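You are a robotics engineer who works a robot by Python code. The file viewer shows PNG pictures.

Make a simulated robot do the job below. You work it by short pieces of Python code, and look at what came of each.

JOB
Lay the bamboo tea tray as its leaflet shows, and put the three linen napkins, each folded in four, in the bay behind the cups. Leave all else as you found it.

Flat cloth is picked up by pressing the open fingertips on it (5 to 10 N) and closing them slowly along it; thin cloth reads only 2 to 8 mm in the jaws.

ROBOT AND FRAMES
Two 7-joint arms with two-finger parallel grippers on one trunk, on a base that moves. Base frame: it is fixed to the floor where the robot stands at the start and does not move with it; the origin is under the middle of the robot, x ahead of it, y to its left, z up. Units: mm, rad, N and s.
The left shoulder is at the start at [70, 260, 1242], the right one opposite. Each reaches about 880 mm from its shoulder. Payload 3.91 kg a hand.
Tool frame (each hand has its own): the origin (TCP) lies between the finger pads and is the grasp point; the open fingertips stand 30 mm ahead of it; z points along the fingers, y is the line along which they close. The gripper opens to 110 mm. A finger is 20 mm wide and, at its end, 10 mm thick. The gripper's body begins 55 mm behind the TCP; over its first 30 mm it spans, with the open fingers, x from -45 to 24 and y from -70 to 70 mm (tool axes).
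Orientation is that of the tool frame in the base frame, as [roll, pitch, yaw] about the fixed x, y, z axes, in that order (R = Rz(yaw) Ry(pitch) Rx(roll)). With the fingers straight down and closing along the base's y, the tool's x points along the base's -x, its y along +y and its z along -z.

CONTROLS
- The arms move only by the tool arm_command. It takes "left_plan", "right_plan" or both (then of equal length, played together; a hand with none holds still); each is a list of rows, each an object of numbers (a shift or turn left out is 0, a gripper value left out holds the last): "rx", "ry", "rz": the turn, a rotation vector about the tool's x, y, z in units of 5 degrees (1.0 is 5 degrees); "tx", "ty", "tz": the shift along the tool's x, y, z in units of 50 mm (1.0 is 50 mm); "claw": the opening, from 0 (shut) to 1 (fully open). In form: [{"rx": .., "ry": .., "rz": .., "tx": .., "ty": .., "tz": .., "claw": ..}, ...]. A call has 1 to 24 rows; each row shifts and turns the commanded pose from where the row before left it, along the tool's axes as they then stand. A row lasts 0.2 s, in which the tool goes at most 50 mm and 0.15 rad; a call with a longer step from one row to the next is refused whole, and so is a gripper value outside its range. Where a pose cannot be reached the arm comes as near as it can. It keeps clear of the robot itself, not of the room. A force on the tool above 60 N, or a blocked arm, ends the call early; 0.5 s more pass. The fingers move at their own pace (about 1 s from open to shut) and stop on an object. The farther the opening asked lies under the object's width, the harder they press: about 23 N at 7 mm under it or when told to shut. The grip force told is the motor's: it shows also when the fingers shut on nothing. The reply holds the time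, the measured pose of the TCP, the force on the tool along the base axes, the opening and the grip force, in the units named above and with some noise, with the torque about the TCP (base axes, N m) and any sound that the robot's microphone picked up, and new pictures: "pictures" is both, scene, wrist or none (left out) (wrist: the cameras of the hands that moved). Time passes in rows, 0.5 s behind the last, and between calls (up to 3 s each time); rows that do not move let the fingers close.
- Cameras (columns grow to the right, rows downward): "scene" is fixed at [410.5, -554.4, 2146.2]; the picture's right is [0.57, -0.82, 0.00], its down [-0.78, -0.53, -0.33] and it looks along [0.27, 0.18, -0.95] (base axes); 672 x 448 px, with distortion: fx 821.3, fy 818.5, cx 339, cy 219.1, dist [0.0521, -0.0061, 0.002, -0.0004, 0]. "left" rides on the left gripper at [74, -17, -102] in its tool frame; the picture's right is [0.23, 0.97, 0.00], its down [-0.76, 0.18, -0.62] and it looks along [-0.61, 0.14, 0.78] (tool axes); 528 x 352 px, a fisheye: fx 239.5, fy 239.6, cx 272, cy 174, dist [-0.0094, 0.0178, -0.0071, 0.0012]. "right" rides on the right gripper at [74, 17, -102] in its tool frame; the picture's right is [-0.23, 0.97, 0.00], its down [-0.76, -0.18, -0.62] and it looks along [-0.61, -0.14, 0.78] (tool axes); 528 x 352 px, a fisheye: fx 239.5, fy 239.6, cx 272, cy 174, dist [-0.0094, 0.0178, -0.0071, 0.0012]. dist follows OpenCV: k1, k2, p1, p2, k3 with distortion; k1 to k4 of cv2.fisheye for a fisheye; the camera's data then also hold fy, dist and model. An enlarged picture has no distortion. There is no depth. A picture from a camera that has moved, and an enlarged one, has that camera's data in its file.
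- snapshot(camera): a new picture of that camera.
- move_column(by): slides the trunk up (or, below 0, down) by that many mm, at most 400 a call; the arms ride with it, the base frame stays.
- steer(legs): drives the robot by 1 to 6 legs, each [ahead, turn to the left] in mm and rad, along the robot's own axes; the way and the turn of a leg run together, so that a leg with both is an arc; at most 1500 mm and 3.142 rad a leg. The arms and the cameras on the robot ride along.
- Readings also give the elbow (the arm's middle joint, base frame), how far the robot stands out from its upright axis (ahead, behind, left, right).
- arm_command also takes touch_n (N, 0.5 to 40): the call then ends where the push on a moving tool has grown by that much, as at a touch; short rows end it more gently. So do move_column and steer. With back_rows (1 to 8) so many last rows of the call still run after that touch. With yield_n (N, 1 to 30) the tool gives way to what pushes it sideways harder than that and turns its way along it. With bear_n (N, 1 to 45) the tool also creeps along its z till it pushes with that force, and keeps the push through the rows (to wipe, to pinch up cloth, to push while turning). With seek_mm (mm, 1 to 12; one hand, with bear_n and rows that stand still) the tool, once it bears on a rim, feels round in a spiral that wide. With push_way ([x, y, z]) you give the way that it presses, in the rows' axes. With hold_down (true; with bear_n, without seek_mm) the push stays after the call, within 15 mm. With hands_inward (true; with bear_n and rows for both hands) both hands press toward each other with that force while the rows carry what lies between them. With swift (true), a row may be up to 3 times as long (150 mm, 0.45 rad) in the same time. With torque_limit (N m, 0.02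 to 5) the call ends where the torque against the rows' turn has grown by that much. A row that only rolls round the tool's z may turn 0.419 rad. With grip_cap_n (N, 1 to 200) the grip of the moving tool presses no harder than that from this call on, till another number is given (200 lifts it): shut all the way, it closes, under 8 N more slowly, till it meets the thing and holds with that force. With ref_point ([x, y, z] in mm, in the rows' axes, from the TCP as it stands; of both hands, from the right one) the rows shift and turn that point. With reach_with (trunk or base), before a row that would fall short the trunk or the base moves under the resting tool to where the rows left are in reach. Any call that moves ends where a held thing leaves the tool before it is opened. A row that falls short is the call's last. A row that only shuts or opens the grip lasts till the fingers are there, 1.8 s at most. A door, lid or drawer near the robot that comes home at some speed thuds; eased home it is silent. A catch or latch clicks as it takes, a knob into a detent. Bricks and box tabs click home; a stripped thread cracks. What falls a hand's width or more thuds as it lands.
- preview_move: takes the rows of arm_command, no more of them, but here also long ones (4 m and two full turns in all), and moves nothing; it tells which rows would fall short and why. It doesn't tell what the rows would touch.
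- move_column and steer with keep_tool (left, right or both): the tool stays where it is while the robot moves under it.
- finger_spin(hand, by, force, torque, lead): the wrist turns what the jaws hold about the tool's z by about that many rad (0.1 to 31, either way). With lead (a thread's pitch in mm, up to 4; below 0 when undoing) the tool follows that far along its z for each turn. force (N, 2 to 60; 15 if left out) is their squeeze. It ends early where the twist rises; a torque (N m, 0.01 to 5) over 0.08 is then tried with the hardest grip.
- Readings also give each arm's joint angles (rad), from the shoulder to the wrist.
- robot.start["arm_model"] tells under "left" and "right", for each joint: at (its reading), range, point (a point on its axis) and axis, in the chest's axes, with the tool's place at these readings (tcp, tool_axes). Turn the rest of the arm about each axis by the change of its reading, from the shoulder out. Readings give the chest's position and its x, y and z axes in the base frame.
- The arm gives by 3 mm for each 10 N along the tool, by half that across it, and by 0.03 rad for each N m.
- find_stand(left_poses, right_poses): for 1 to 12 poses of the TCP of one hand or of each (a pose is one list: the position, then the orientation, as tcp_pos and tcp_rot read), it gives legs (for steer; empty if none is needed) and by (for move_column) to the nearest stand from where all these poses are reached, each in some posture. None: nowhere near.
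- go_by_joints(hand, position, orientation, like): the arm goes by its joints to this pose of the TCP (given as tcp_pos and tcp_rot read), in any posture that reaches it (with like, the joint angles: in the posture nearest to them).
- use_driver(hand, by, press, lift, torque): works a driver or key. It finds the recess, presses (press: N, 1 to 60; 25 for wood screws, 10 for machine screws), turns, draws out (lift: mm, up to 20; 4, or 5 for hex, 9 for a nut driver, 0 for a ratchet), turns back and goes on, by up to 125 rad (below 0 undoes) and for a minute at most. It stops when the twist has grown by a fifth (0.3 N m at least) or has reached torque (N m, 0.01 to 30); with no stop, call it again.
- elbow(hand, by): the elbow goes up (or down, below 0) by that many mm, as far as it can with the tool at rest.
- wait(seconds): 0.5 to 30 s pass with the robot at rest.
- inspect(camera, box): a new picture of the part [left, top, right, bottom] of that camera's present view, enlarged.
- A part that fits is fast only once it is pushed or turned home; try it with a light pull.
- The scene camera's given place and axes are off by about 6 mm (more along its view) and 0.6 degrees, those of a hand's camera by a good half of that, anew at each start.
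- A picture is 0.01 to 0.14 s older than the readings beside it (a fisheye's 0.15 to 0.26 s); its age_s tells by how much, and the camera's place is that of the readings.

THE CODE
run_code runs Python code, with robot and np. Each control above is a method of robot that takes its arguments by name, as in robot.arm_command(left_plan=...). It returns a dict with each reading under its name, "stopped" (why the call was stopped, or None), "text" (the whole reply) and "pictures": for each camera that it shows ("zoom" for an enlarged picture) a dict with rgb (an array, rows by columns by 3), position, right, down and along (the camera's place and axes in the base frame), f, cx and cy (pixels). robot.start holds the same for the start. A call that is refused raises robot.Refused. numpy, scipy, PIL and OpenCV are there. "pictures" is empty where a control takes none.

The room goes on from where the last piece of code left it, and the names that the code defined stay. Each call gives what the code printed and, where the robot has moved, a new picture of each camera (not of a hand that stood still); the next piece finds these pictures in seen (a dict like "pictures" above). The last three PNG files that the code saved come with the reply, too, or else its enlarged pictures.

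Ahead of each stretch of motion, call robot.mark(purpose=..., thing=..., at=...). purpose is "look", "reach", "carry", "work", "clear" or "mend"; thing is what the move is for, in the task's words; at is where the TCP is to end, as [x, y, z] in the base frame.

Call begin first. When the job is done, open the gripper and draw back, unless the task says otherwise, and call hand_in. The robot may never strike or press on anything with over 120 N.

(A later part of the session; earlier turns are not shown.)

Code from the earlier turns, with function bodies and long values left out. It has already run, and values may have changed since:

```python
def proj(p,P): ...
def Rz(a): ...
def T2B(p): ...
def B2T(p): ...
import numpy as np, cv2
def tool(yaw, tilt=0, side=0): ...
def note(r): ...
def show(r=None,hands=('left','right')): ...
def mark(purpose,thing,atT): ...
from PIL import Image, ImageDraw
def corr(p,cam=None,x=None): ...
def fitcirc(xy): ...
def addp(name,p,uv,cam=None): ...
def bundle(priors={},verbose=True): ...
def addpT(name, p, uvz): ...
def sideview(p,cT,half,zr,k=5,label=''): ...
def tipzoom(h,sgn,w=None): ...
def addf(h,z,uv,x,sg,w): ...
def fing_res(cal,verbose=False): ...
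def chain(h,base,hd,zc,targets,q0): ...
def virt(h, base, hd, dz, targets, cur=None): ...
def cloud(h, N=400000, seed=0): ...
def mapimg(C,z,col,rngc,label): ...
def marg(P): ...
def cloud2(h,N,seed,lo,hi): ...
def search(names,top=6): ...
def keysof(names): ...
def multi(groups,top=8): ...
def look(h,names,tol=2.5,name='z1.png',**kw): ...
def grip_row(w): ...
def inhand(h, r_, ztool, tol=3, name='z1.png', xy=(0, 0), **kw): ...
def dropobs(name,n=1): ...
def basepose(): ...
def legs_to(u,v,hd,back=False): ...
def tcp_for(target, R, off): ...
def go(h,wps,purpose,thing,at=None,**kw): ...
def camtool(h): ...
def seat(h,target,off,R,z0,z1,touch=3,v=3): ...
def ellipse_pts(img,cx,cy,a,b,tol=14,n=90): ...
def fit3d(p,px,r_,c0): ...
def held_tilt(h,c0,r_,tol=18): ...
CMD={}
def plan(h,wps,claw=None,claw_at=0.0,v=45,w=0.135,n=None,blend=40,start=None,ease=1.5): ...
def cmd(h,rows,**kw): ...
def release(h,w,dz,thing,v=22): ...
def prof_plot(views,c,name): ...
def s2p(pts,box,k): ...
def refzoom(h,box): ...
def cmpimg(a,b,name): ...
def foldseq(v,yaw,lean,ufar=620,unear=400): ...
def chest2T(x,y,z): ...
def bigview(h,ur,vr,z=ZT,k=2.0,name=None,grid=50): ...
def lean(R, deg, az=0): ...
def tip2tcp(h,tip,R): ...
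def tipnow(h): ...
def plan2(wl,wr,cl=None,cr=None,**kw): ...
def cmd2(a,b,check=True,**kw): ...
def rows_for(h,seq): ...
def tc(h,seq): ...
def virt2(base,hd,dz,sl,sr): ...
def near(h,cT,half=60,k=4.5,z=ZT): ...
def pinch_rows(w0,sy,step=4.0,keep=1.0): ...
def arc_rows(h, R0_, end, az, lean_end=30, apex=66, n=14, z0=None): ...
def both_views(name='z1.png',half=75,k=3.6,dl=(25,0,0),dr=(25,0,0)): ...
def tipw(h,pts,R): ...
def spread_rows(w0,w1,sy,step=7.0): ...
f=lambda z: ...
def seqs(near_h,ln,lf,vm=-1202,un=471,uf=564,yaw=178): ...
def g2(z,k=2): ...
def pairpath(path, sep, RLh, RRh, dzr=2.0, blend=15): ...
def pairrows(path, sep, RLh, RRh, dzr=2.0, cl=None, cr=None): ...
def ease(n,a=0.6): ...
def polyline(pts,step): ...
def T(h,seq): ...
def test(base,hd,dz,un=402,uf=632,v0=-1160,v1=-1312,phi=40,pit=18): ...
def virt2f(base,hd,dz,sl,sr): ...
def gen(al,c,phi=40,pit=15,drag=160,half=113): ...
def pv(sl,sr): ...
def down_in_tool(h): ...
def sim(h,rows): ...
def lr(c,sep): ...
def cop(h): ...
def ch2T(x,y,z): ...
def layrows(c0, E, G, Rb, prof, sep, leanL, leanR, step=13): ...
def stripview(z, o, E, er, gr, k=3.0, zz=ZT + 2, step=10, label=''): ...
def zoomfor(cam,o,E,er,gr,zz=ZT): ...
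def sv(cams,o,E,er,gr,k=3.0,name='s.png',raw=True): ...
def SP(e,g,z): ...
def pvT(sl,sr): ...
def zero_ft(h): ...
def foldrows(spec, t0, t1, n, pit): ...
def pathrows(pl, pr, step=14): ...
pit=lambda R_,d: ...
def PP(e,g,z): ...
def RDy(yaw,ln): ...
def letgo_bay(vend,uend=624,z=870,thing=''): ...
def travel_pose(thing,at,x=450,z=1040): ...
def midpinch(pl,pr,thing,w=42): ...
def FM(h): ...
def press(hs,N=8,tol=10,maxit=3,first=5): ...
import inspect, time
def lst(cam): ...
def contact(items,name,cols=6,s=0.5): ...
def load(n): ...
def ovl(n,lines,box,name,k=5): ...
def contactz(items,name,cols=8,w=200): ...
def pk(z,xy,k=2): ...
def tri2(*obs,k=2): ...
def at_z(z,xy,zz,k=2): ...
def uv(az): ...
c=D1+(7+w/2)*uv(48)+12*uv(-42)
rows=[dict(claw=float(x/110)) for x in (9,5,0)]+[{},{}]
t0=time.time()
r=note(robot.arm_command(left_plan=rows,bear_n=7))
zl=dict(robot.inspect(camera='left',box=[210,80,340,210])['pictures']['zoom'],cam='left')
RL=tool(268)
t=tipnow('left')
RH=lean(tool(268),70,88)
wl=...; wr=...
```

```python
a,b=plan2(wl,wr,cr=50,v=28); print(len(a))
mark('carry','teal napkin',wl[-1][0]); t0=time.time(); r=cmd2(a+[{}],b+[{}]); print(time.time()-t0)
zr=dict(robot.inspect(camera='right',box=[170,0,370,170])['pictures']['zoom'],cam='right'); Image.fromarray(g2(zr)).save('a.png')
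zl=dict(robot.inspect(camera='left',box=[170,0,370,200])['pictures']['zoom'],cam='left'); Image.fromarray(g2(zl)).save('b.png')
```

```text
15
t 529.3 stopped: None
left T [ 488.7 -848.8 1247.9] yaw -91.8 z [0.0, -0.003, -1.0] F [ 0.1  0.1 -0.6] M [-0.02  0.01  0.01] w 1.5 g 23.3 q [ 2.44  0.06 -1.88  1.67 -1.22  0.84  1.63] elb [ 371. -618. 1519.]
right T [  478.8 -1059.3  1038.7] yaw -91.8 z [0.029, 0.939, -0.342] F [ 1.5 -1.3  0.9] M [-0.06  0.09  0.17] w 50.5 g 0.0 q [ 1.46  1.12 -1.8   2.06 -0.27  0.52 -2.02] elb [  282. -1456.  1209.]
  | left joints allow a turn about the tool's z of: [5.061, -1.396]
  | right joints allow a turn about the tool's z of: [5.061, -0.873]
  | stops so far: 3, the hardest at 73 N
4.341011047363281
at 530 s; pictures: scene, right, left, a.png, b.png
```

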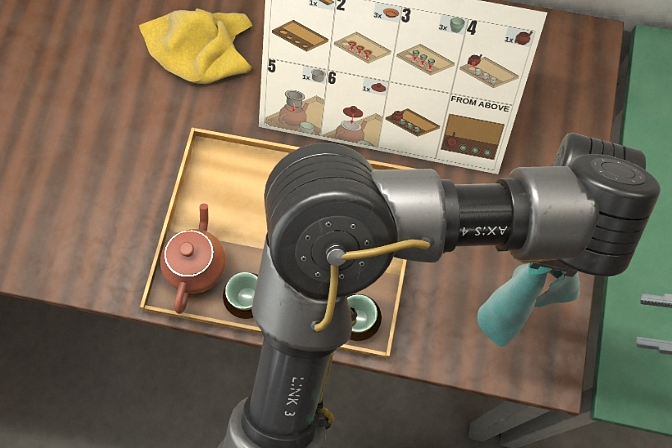

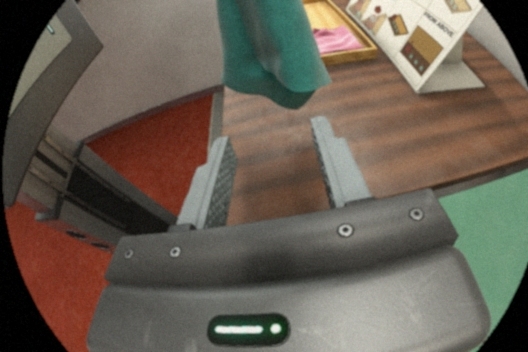

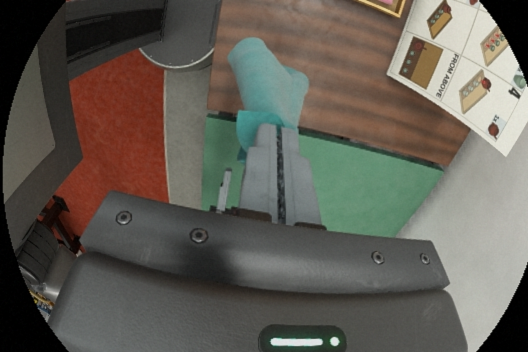

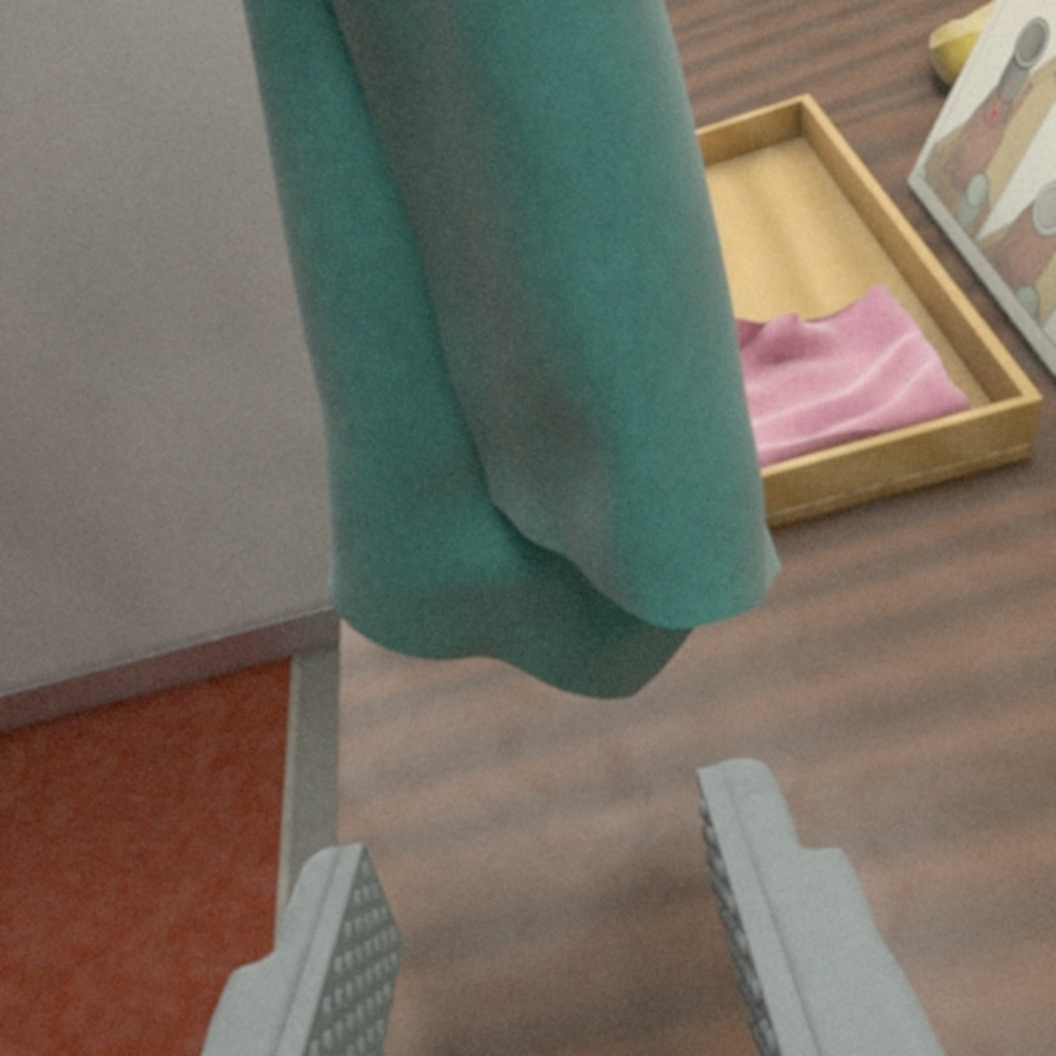

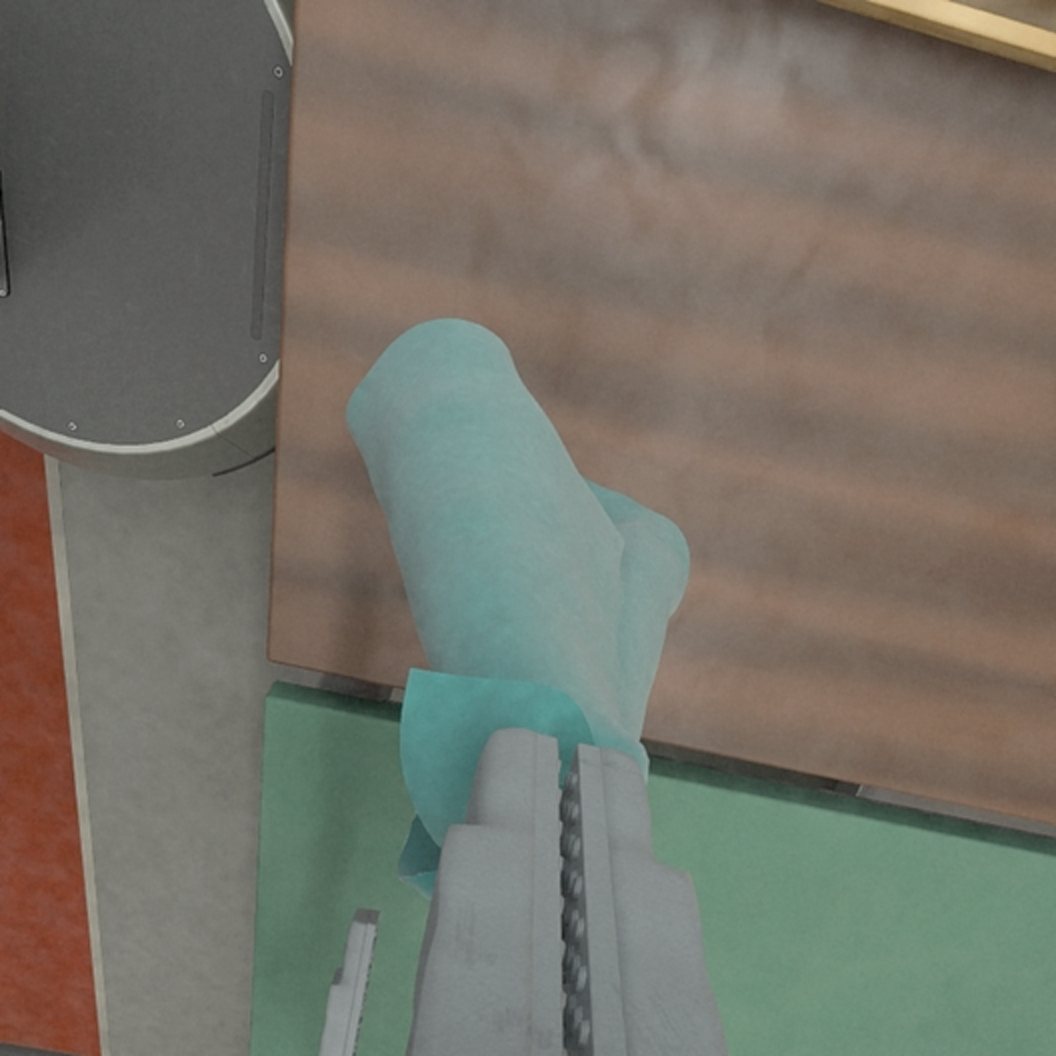

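```python
zr=dict(robot.inspect(camera='right',box=[150,0,380,20])['pictures']['zoom'],cam='right'); Image.fromarray(g2(zr)).save('a.png')
zs=dict(robot.inspect(camera='scene',box=[460,250,600,355])['pictures']['zoom'],cam='scene'); Image.fromarray(g2(zs)).save('b.png')
```

```text
at 534 s; pictures: a.png, b.png
```

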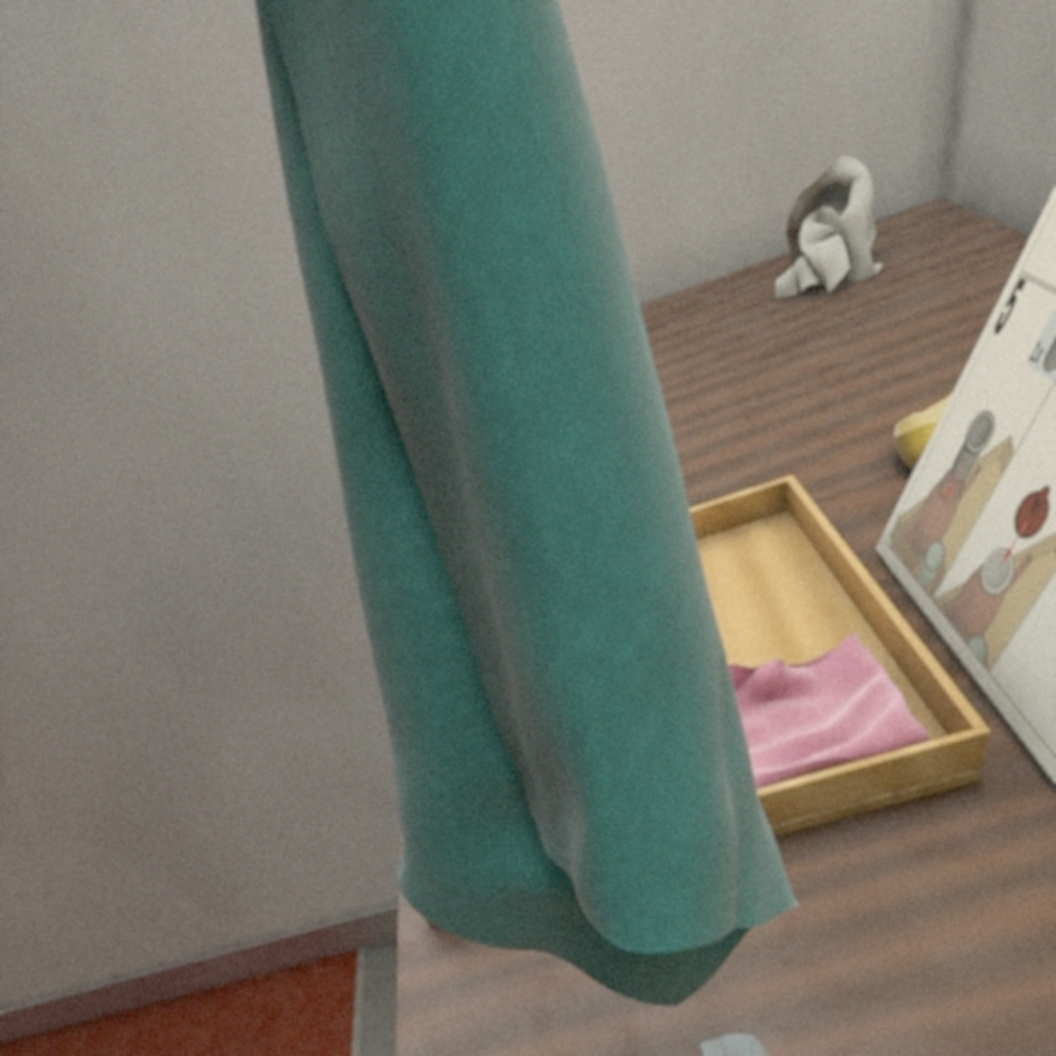

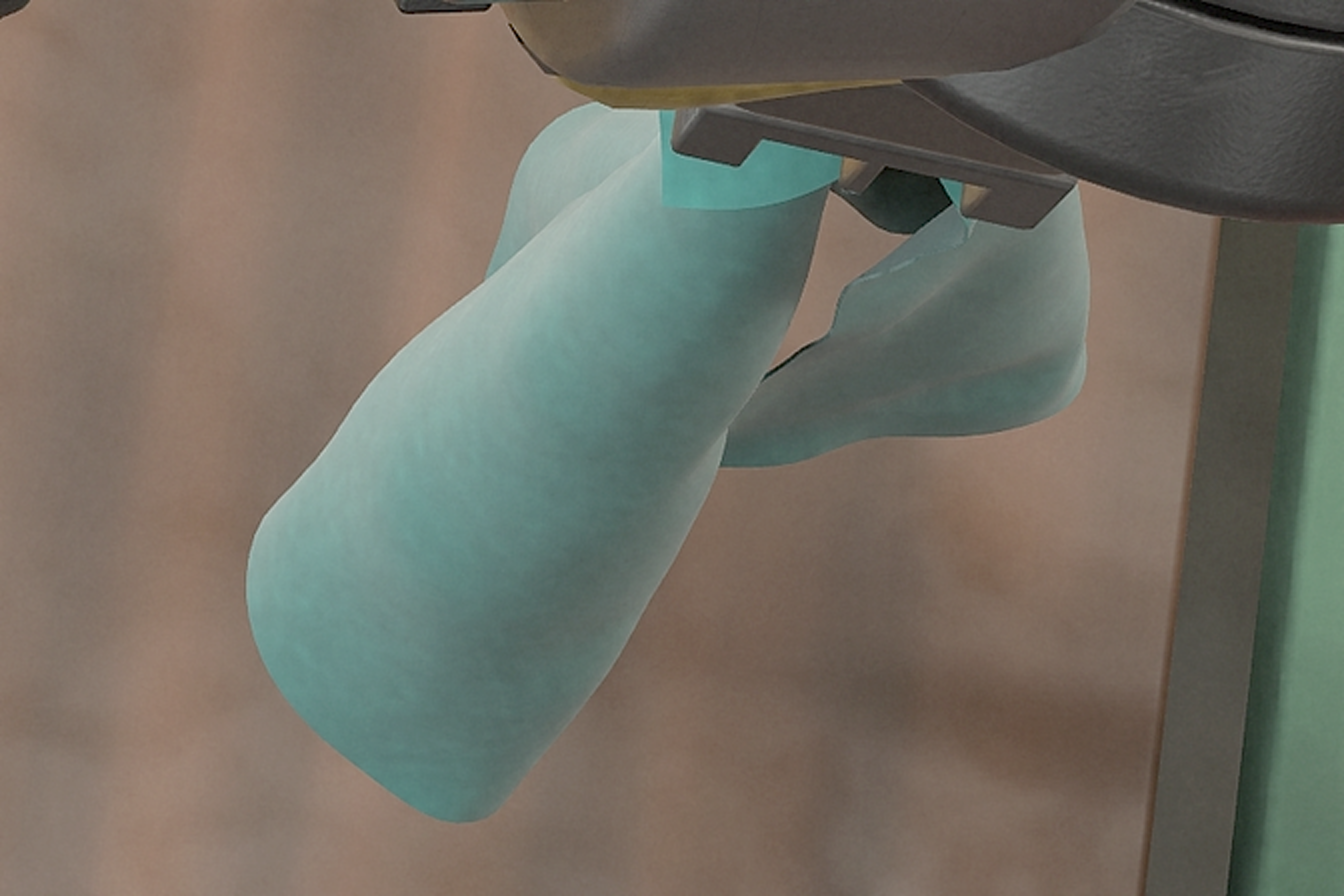

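```python
from PIL import ImageFont
def insp(cam,box): return dict(robot.inspect(camera=cam,box=[int(x) for x in box])['pictures']['zoom'],cam=cam)
COLS=['red','yellow','cyan','magenta','lime','orange','white','blue']
def epi(z,picks,name=None,zr=(850,1250),step=50,k=2,pts=()):
    I=Image.fromarray(g2(z,k)); d=ImageDraw.Draw(I); c=corr(z)
    for i,(z0,xy) in enumerate(picks):
        col=COLS[i%8]
        if z0 is z: d.ellipse([xy[0]-5,xy[1]-5,xy[0]+5,xy[1]+5],outline=col); d.text((xy[0]+7,xy[1]),str(i),fill=col); continue
        zz=np.arange(zr[0],zr[1]+1,10); P=np.array([at_z(z0,xy,h,k) for h in zz]); p0=corr(z0)
        ok=((T2B(P)-c['position'])@c['along']>20)&((T2B(P)-p0['position'])@p0['along']>20); q=(proj(c,T2B(P))+0.5)*k-0.5
        if ok.sum()>1: d.line([tuple(x) for x in q[ok]],fill=col)
        for h,x,o in zip(zz,q,ok):
            if o and h%step==0: d.ellipse([x[0]-2,x[1]-2,x[0]+2,x[1]+2],fill=col); d.text((x[0]+3,x[1]),str(h),fill=col)
    for i,P in enumerate(pts):
        x=(proj(c,T2B(np.array(P,float)))[0]+0.5)*k-0.5; d.line([x[0]-6,x[1],x[0]+6,x[1]],fill='white'); d.line([x[0],x[1]-6,x[0],x[1]+6],fill='white'); d.text((x[0]+5,x[1]+3),'p%d'%i,fill='white')
    if name: I.save(name)
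    return I
zl=insp('left',[190,20,350,180])
picks=[(zr,(402,880)),(zr,(545,850)),(zr,(675,1003)),(zr,(795,905)),(zr,(660,952))]
epi(zs,picks,'a.png',zr=(850,1100)); epi(zl,picks,'b.png',zr=(850,1100))
```

```text
at 534 s; pictures: a.png, b.png
```

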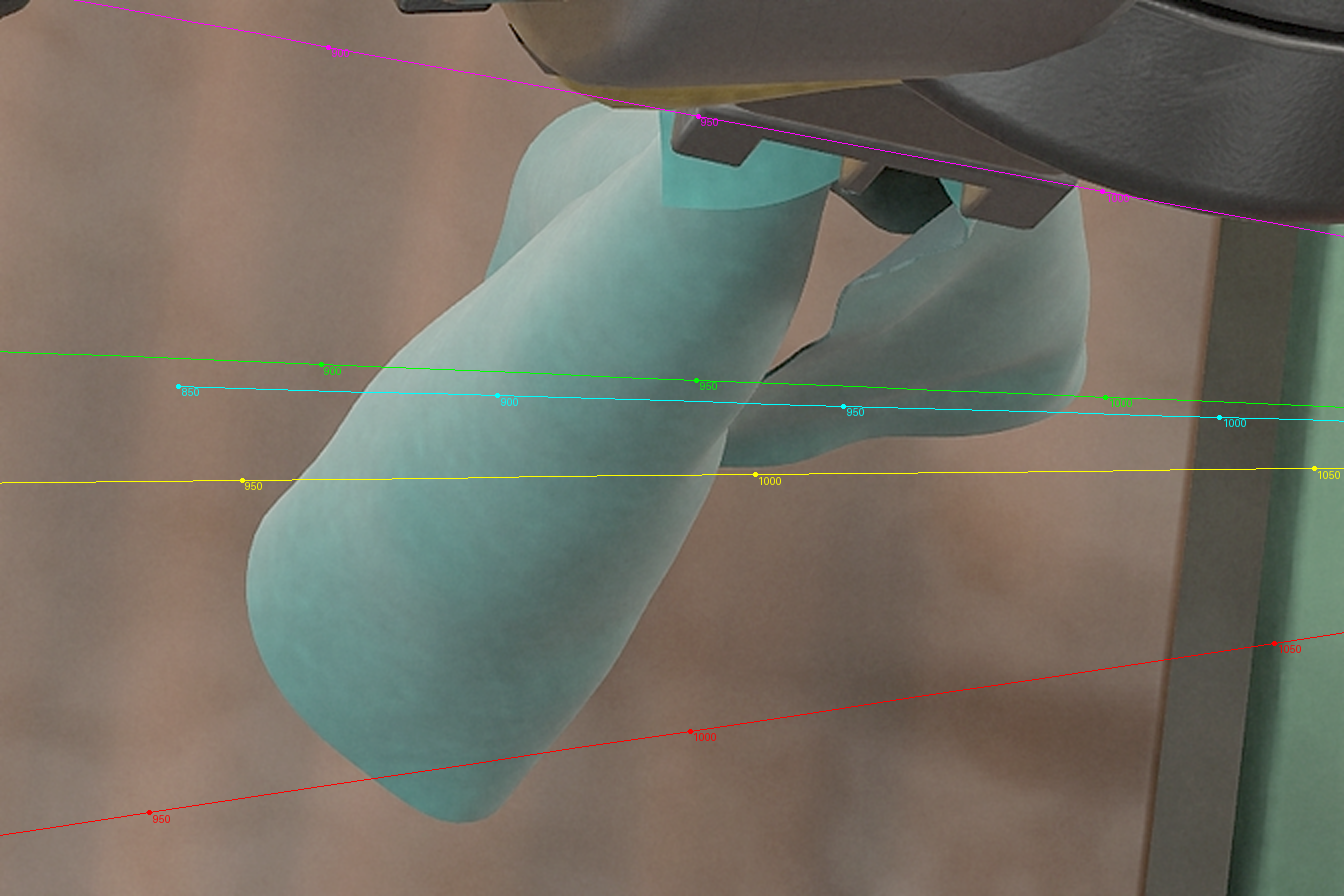

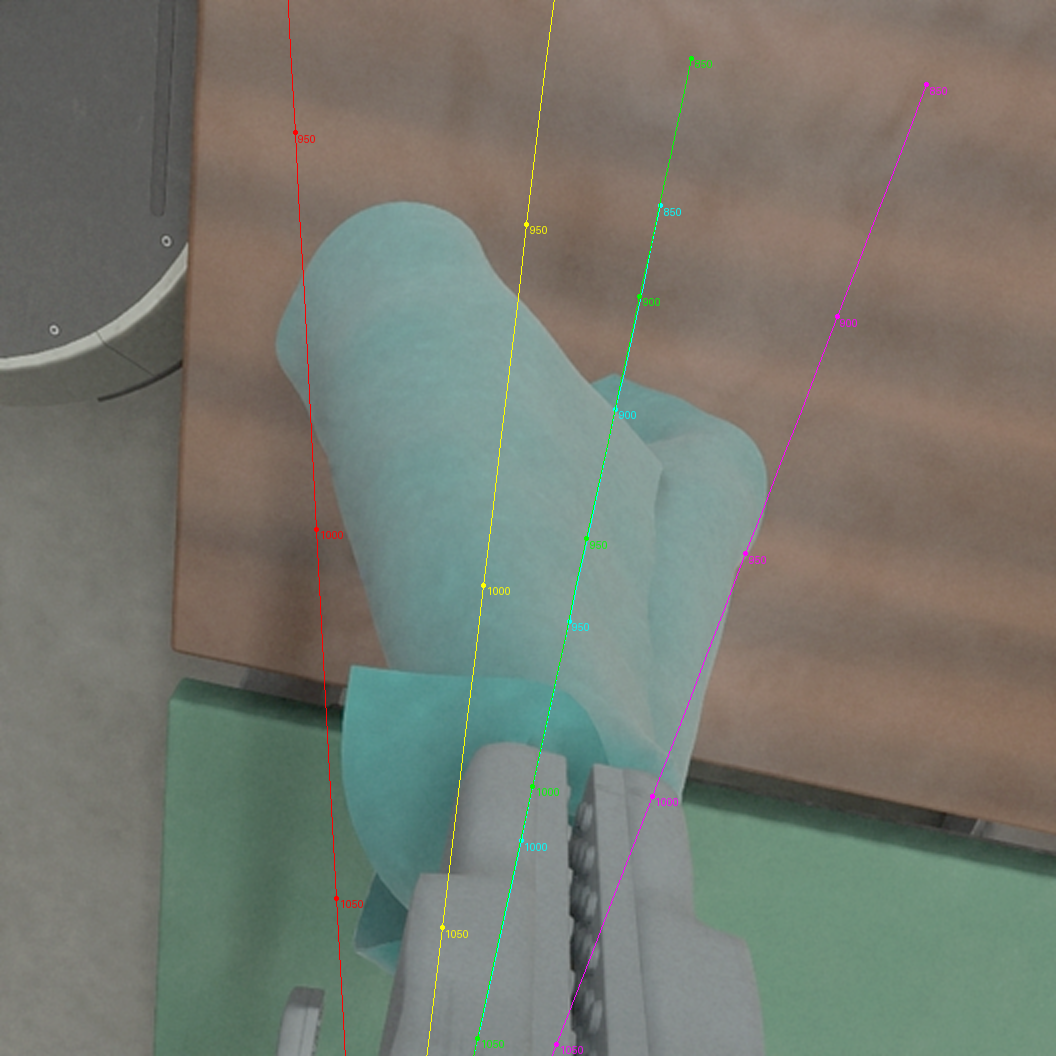

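```python
E=uv(36); G=uv(-54)
p0=np.array([455,-170,0.]); Z=lambda z:np.array([0,0,float(z)])
sl=[(p0+Z(1265),tool(306)),(p0+Z(1185),tool(306)),(p0+100*E+Z(1090),tool(300)),(p0+220*E+Z(980),tool(265)),(p0+310*E+Z(890),tool(216)),(p0+310*E+Z(1125),tool(216))]
sr=[(p0+200*G+Z(1060),tool(216))]*4+[(p0+100*E+Z(852),tool(216)),(p0+90*E+Z(1125),tool(216))]
print(virt2f((94,-139),6,0,T('left',sl),T('right',sr)))
print([ (p0+x*E).round() for x in (0,100,310)])
print(at_z(zr,(545,850),993),at_z(zr,(675,1003),893),at_z(zr,(402,880),970),at_z(zr,(795,905),935),at_z(zr,(660,952),997))
```

```text
OK
[array([ 455., -170.,    0.]), array([ 536., -111.,    0.]), array([706.,  12.,   0.])]
[ 480.87 -891.56  993.  ] [ 515.77 -867.15  893.  ] [ 423.65 -848.95  970.  ] [ 563.91 -876.78  935.  ] [ 506.85 -955.56  997.  ]
at 534 s; pictures: scene
```

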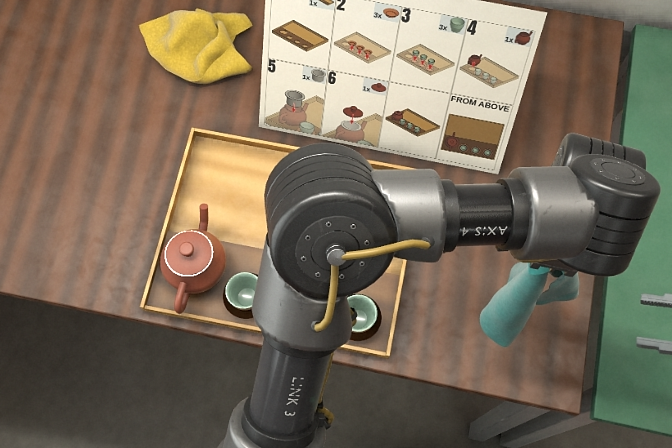

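```python
bp,hd=basepose()
wl=tipw('left',[ch2T(385,-50,1262)],tool(268+hd))
Rr=tool(212+hd); wr=tipw('right',[ch2T(420,-290,1070)],Rr)
a,b=plan2(wl,wr,cr=28,v=30); print(len(a))
mark('carry','teal napkin',(483,-150,1292)); r=cmd2(a,b)
legs=legs_to(85,-150,6); print(legs)
r=note(robot.steer(legs=legs)); CMD.clear(); show(r); print(basepose())
```

```text
13
t 537.5 stopped: None
left T [ 422.4 -923.9 1291. ] yaw -94.0 z [0.002, -0.0, -1.0] F [ 0.1 -0.  -0.7] M [-0.   -0.01  0.02] w 1.5 g 23.5 q [ 2.54 -0.1  -1.74  1.57 -1.26  0.96  1.72] elb [ 331. -678. 1541.]
right T [  450.6 -1165.5  1098.9] yaw -149.9 z [0.0, -0.0, -1.0] F [ 0.9 -0.   0.2] M [-0.    0.12 -0.01] w 28.5 g 0.1 q [ 2.26  0.75 -2.06  2.25 -1.27  0.39 -0.7 ] elb [  330. -1370.  1413.]
  | left joints allow a turn about the tool's z of: [5.411, -1.222]
  | right joints allow a turn about the tool's z of: [3.665, -2.269]
  | stops so far: 3, the hardest at 73 N
[[0.0, 1.5410659303771281], [712.4786461033731, 0.0], [0.0, -1.4035059921363087]]
t 548.8 stopped: None
left T [ 479.  -158.8 1290.4] yaw -86.6 z [-0.001, 0.002, -1.0] F [ 0.1  0.1 -0.5] M [-0.01  0.    0.01] w 1.5 g 23.1 q [ 2.54 -0.1  -1.74  1.57 -1.26  0.96  1.72] elb [ 358.   73. 1541.]
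right T [ 537.  -394.7 1099. ] yaw -142.6 z [-0.0, 0.0, -1.0] F [-0.   0.2  0.3] M [-0.03  0.01 -0.01] w 28.5 g 0.2 q [ 2.26  0.75 -2.05  2.25 -1.27  0.39 -0.7 ] elb [ 443. -613. 1412.]
  | stops so far: 3, the hardest at 73 N
(array([  92.09, -144.24, 1235.8 ]), np.float64(5.292312030374824))
at 549 s; pictures: scene, right, left
```

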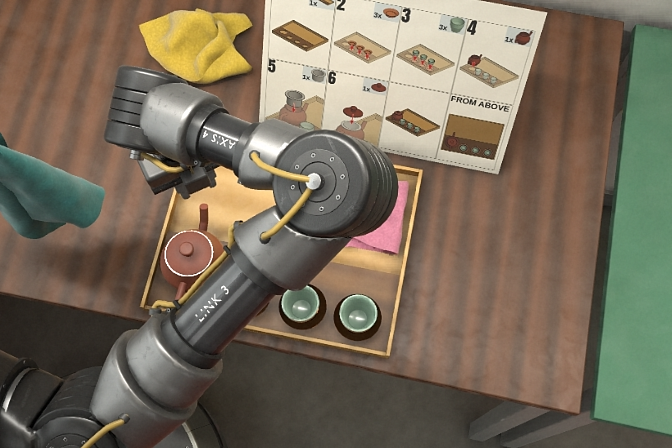

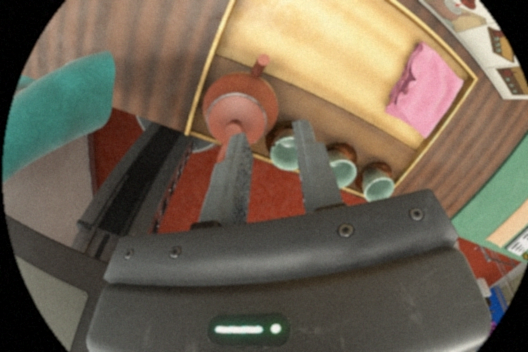

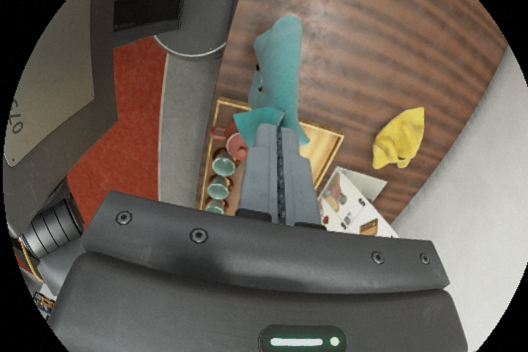

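```python
zl=insp('left',[200,0,350,150]); zs=insp('scene',[0,130,120,250]); zr=insp('right',[0,20,150,190])
Image.fromarray(g2(zl)).save('a.png'); Image.fromarray(g2(zs)).save('b.png'); Image.fromarray(g2(zr)).save('c.png')
```

```text
at 552 s; pictures: a.png, b.png, c.png
```

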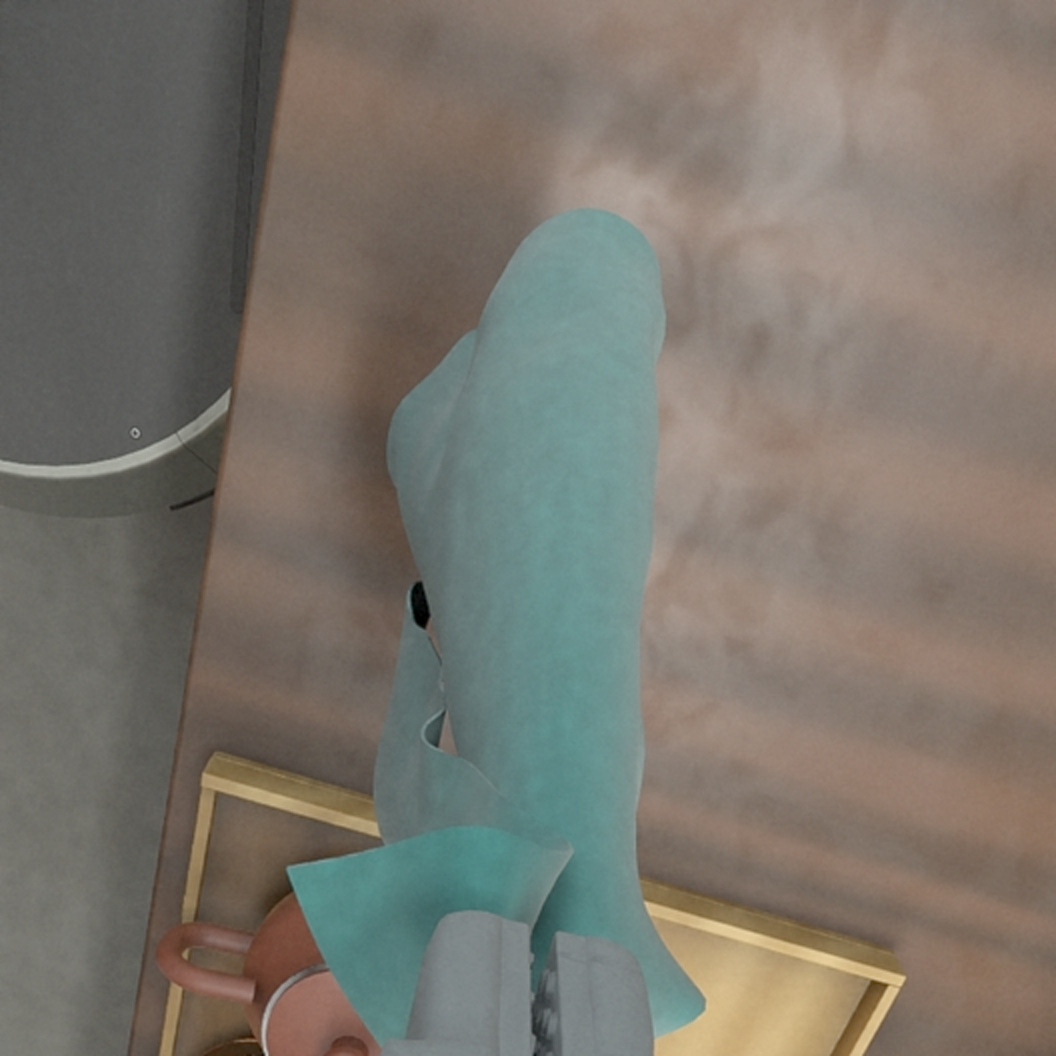

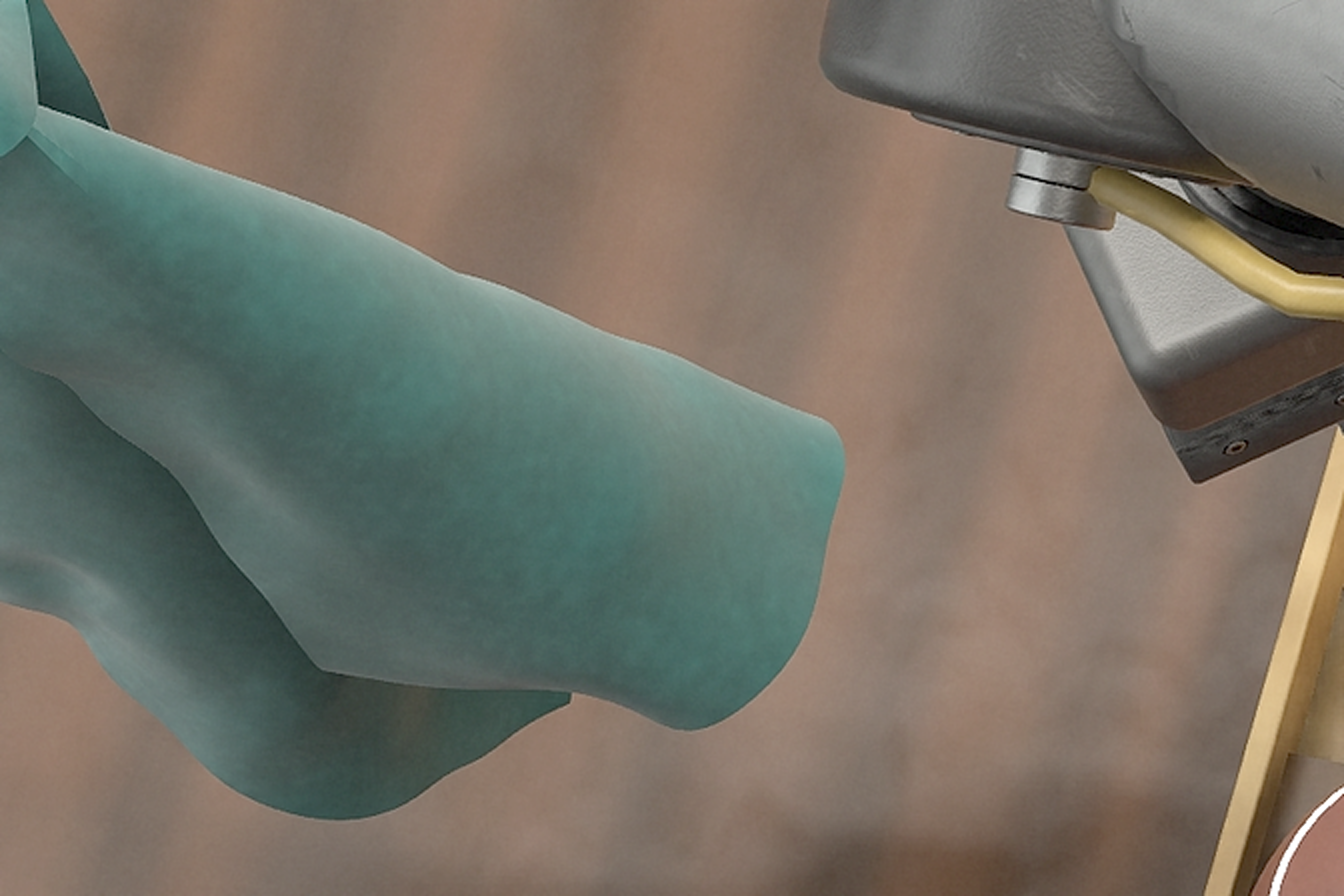

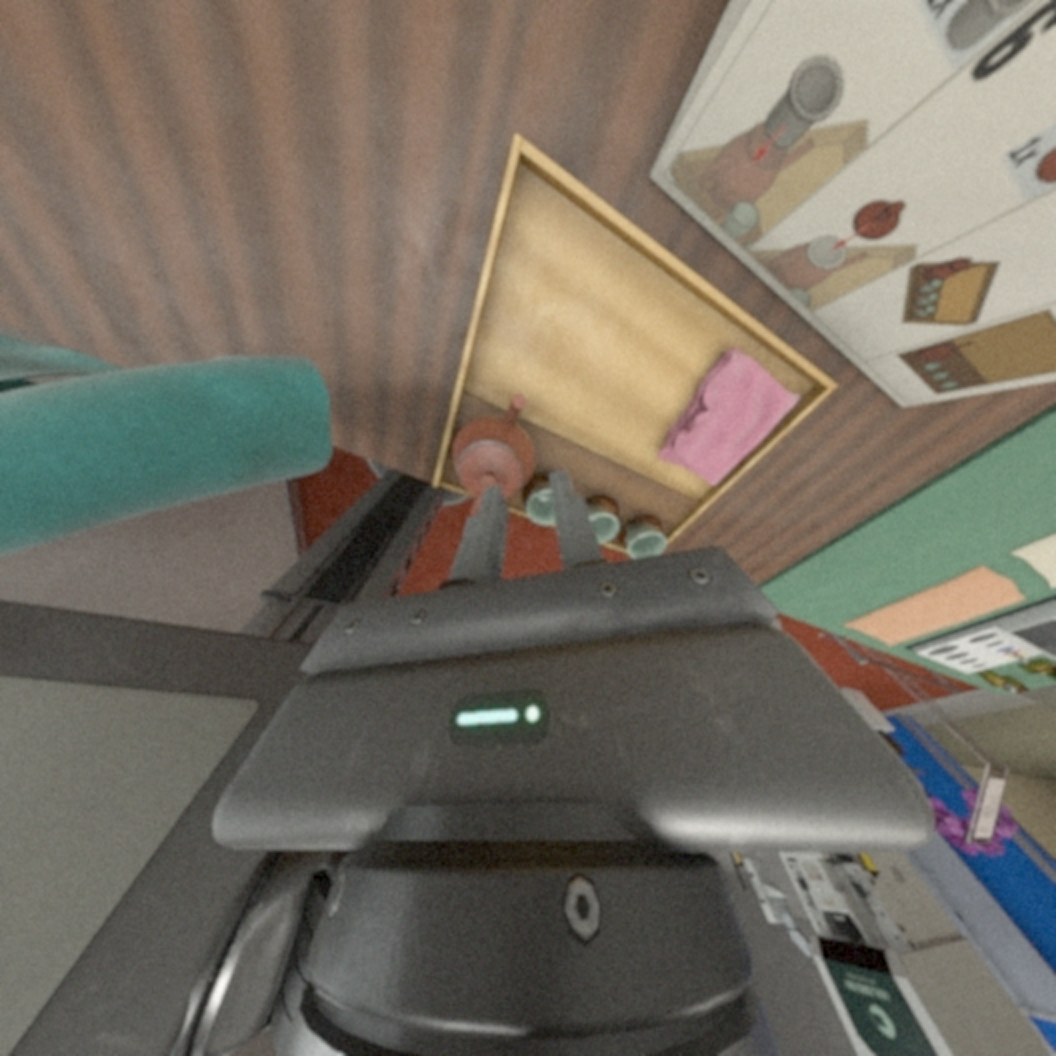

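```python
t=tipnow('left'); E1=uv(32); p0=np.array([t[0],t[1],0.]); Rl=tool(283)
pts=[p0+Z(1205)-8*E1,p0+20*E1+Z(1165),p0+125*E1+Z(1067),p0+225*E1+Z(972),p0+315*E1+Z(900)]
wl=[(tip2tcp('left',p,Rl),Rl,30) for p in pts]
r=go('left',wl,'work','teal napkin',v=25,tail=[{}])
zs=insp('scene',[0,100,150,250]); Image.fromarray(g2(zs)).save('a.png')
```

```text
rows 23
t 556.9 stopped: None
left T [746.1   7.7 930.2] yaw -76.9 z [-0.002, 0.002, -1.0] F [ 0.   0.1 -0.4] M [-0.03 -0.01  0.  ] w 1.5 g 23.0 q [ 1.67 -0.13 -2.3   0.73 -1.11  0.6   1.1 ] elb [ 515.   84. 1253.]
  | left joints allow a turn about the tool's z of: [4.363, -2.269]
  | stops so far: 3, the hardest at 73 N
at 557 s; pictures: scene, left, a.png
```

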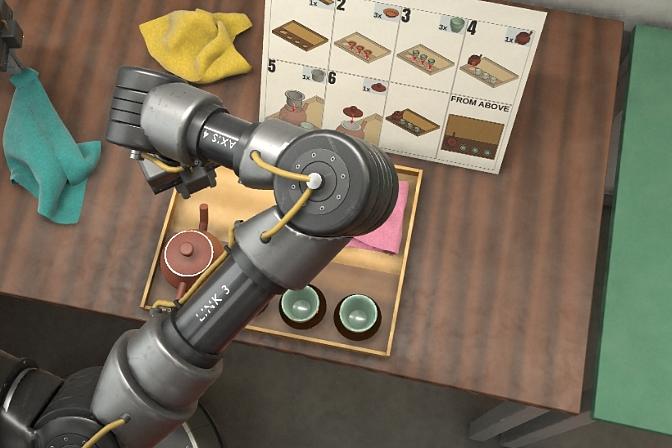

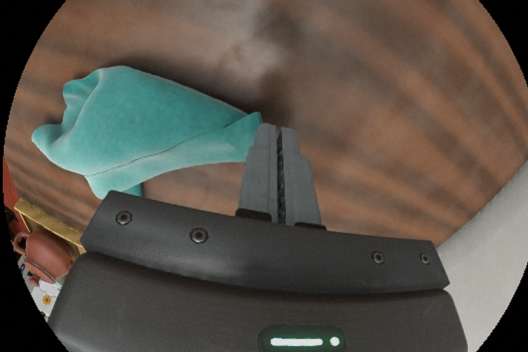

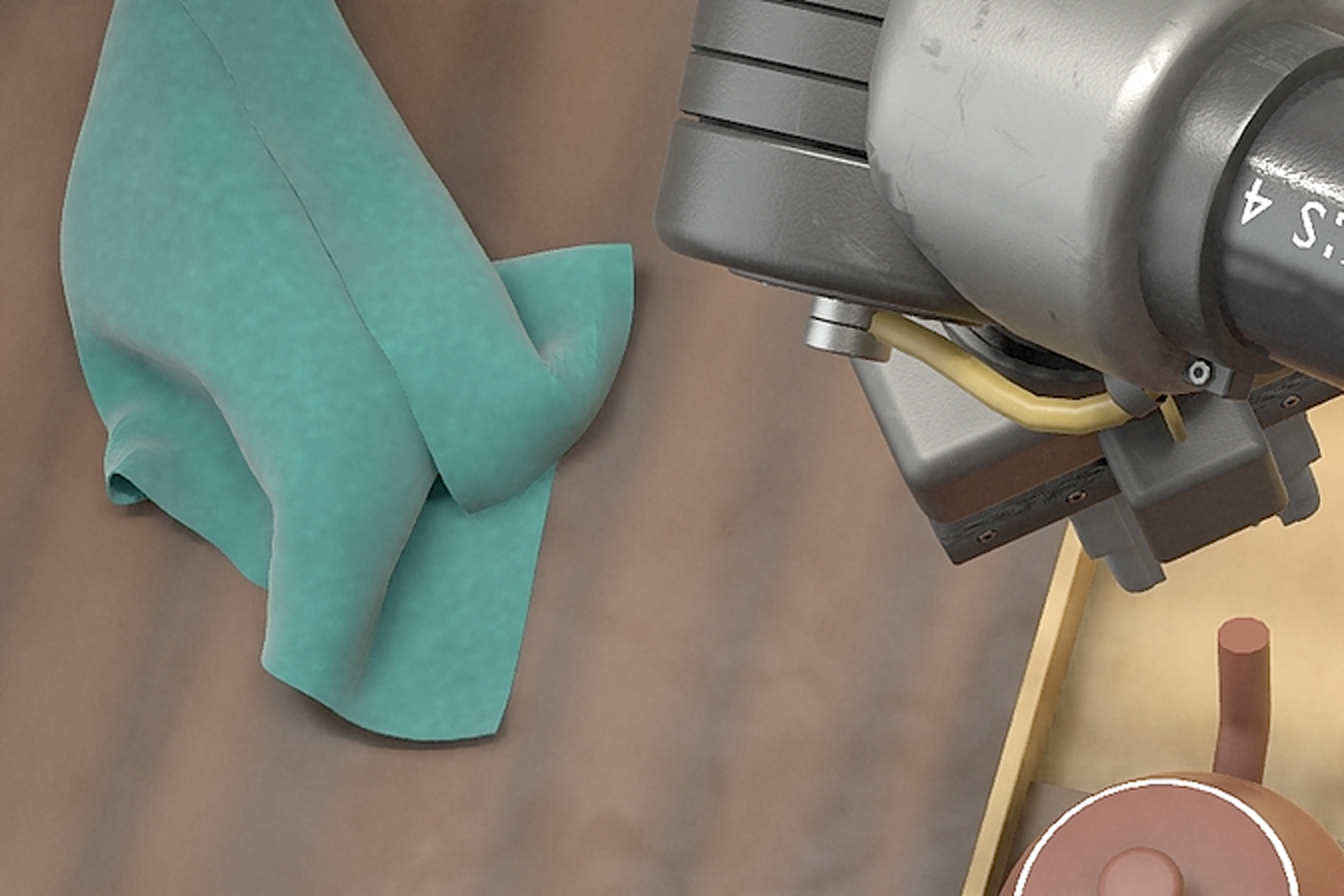

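```python
zl=insp('left',[40,110,160,210]); zs=insp('scene',[20,130,120,225]); 
Image.fromarray(g2(zs)).save('a.png'); Image.fromarray(g2(zl)).save('b.png')
```

```text
at 557 s; pictures: a.png, b.png
```

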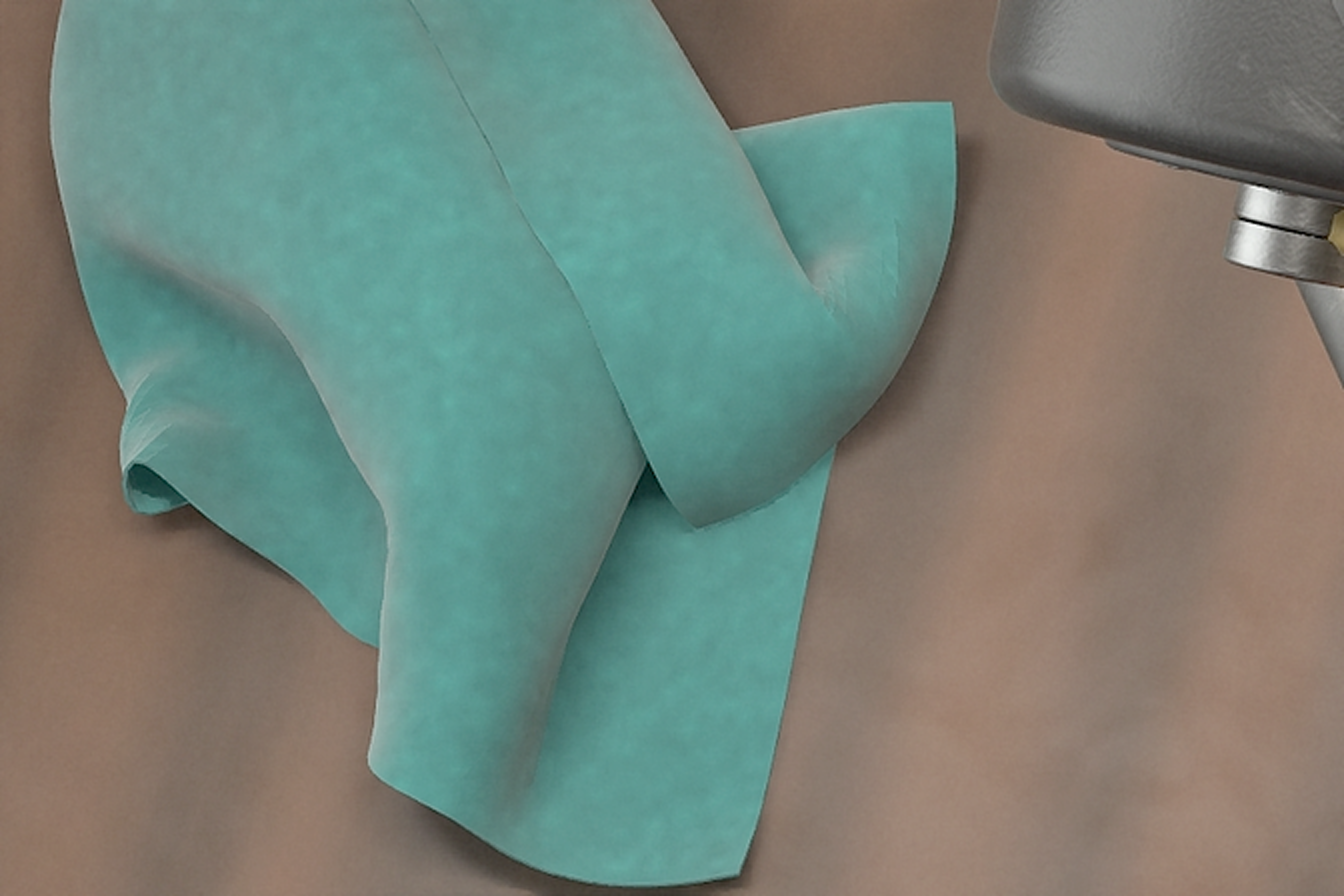

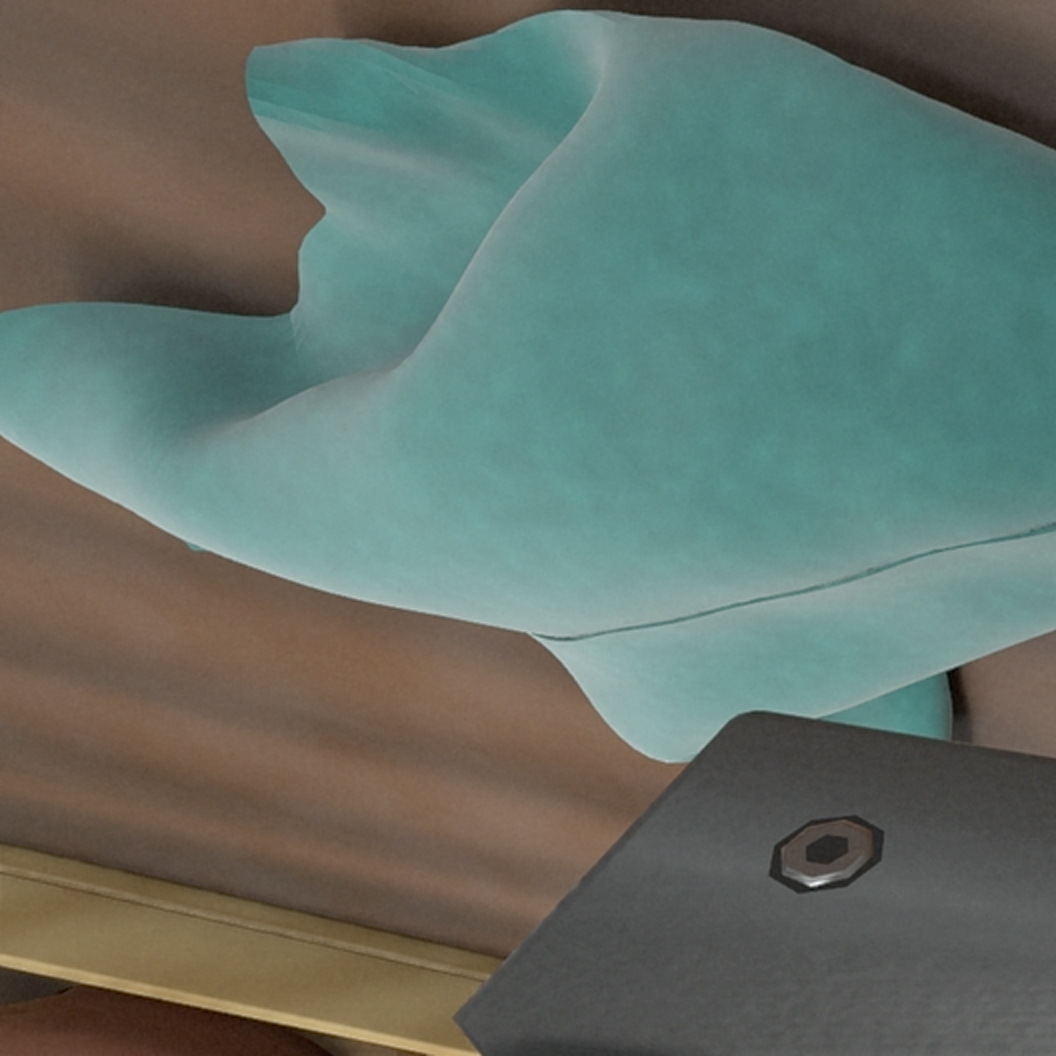

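```python
picks=[(zs,(697,529)),(zs,(650,462)),(zs,(590,325)),(zs,(500,165)),(zs,(835,442)),(zs,(952,102))]
for z_,xy in picks: print(xy,at_z(z_,xy,856).round(1),at_z(z_,xy,880).round(1))
epi(zl,picks,'b.png',zr=(850,910),step=10)
print(tipnow('left'))
```

```text
(697, 529) [ 572.8 -134.8  856. ] [ 565.  -144.8  880. ]
(650, 462) [ 583.5 -122.6  856. ] [ 575.6 -132.8  880. ]
(590, 325) [ 607.1 -103.8  856. ] [ 598.7 -114.3  880. ]
(500, 165) [634.2 -78.  856. ] [625.3 -89.  880. ]
(835, 442) [ 593.9 -154.1  856. ] [ 585.7 -163.7  880. ]
(952, 102) [ 662.7 -155.2  856. ] [ 653.3 -164.7  880. ]
[747.07   7.31 900.35]
at 557 s; pictures: b.png
```

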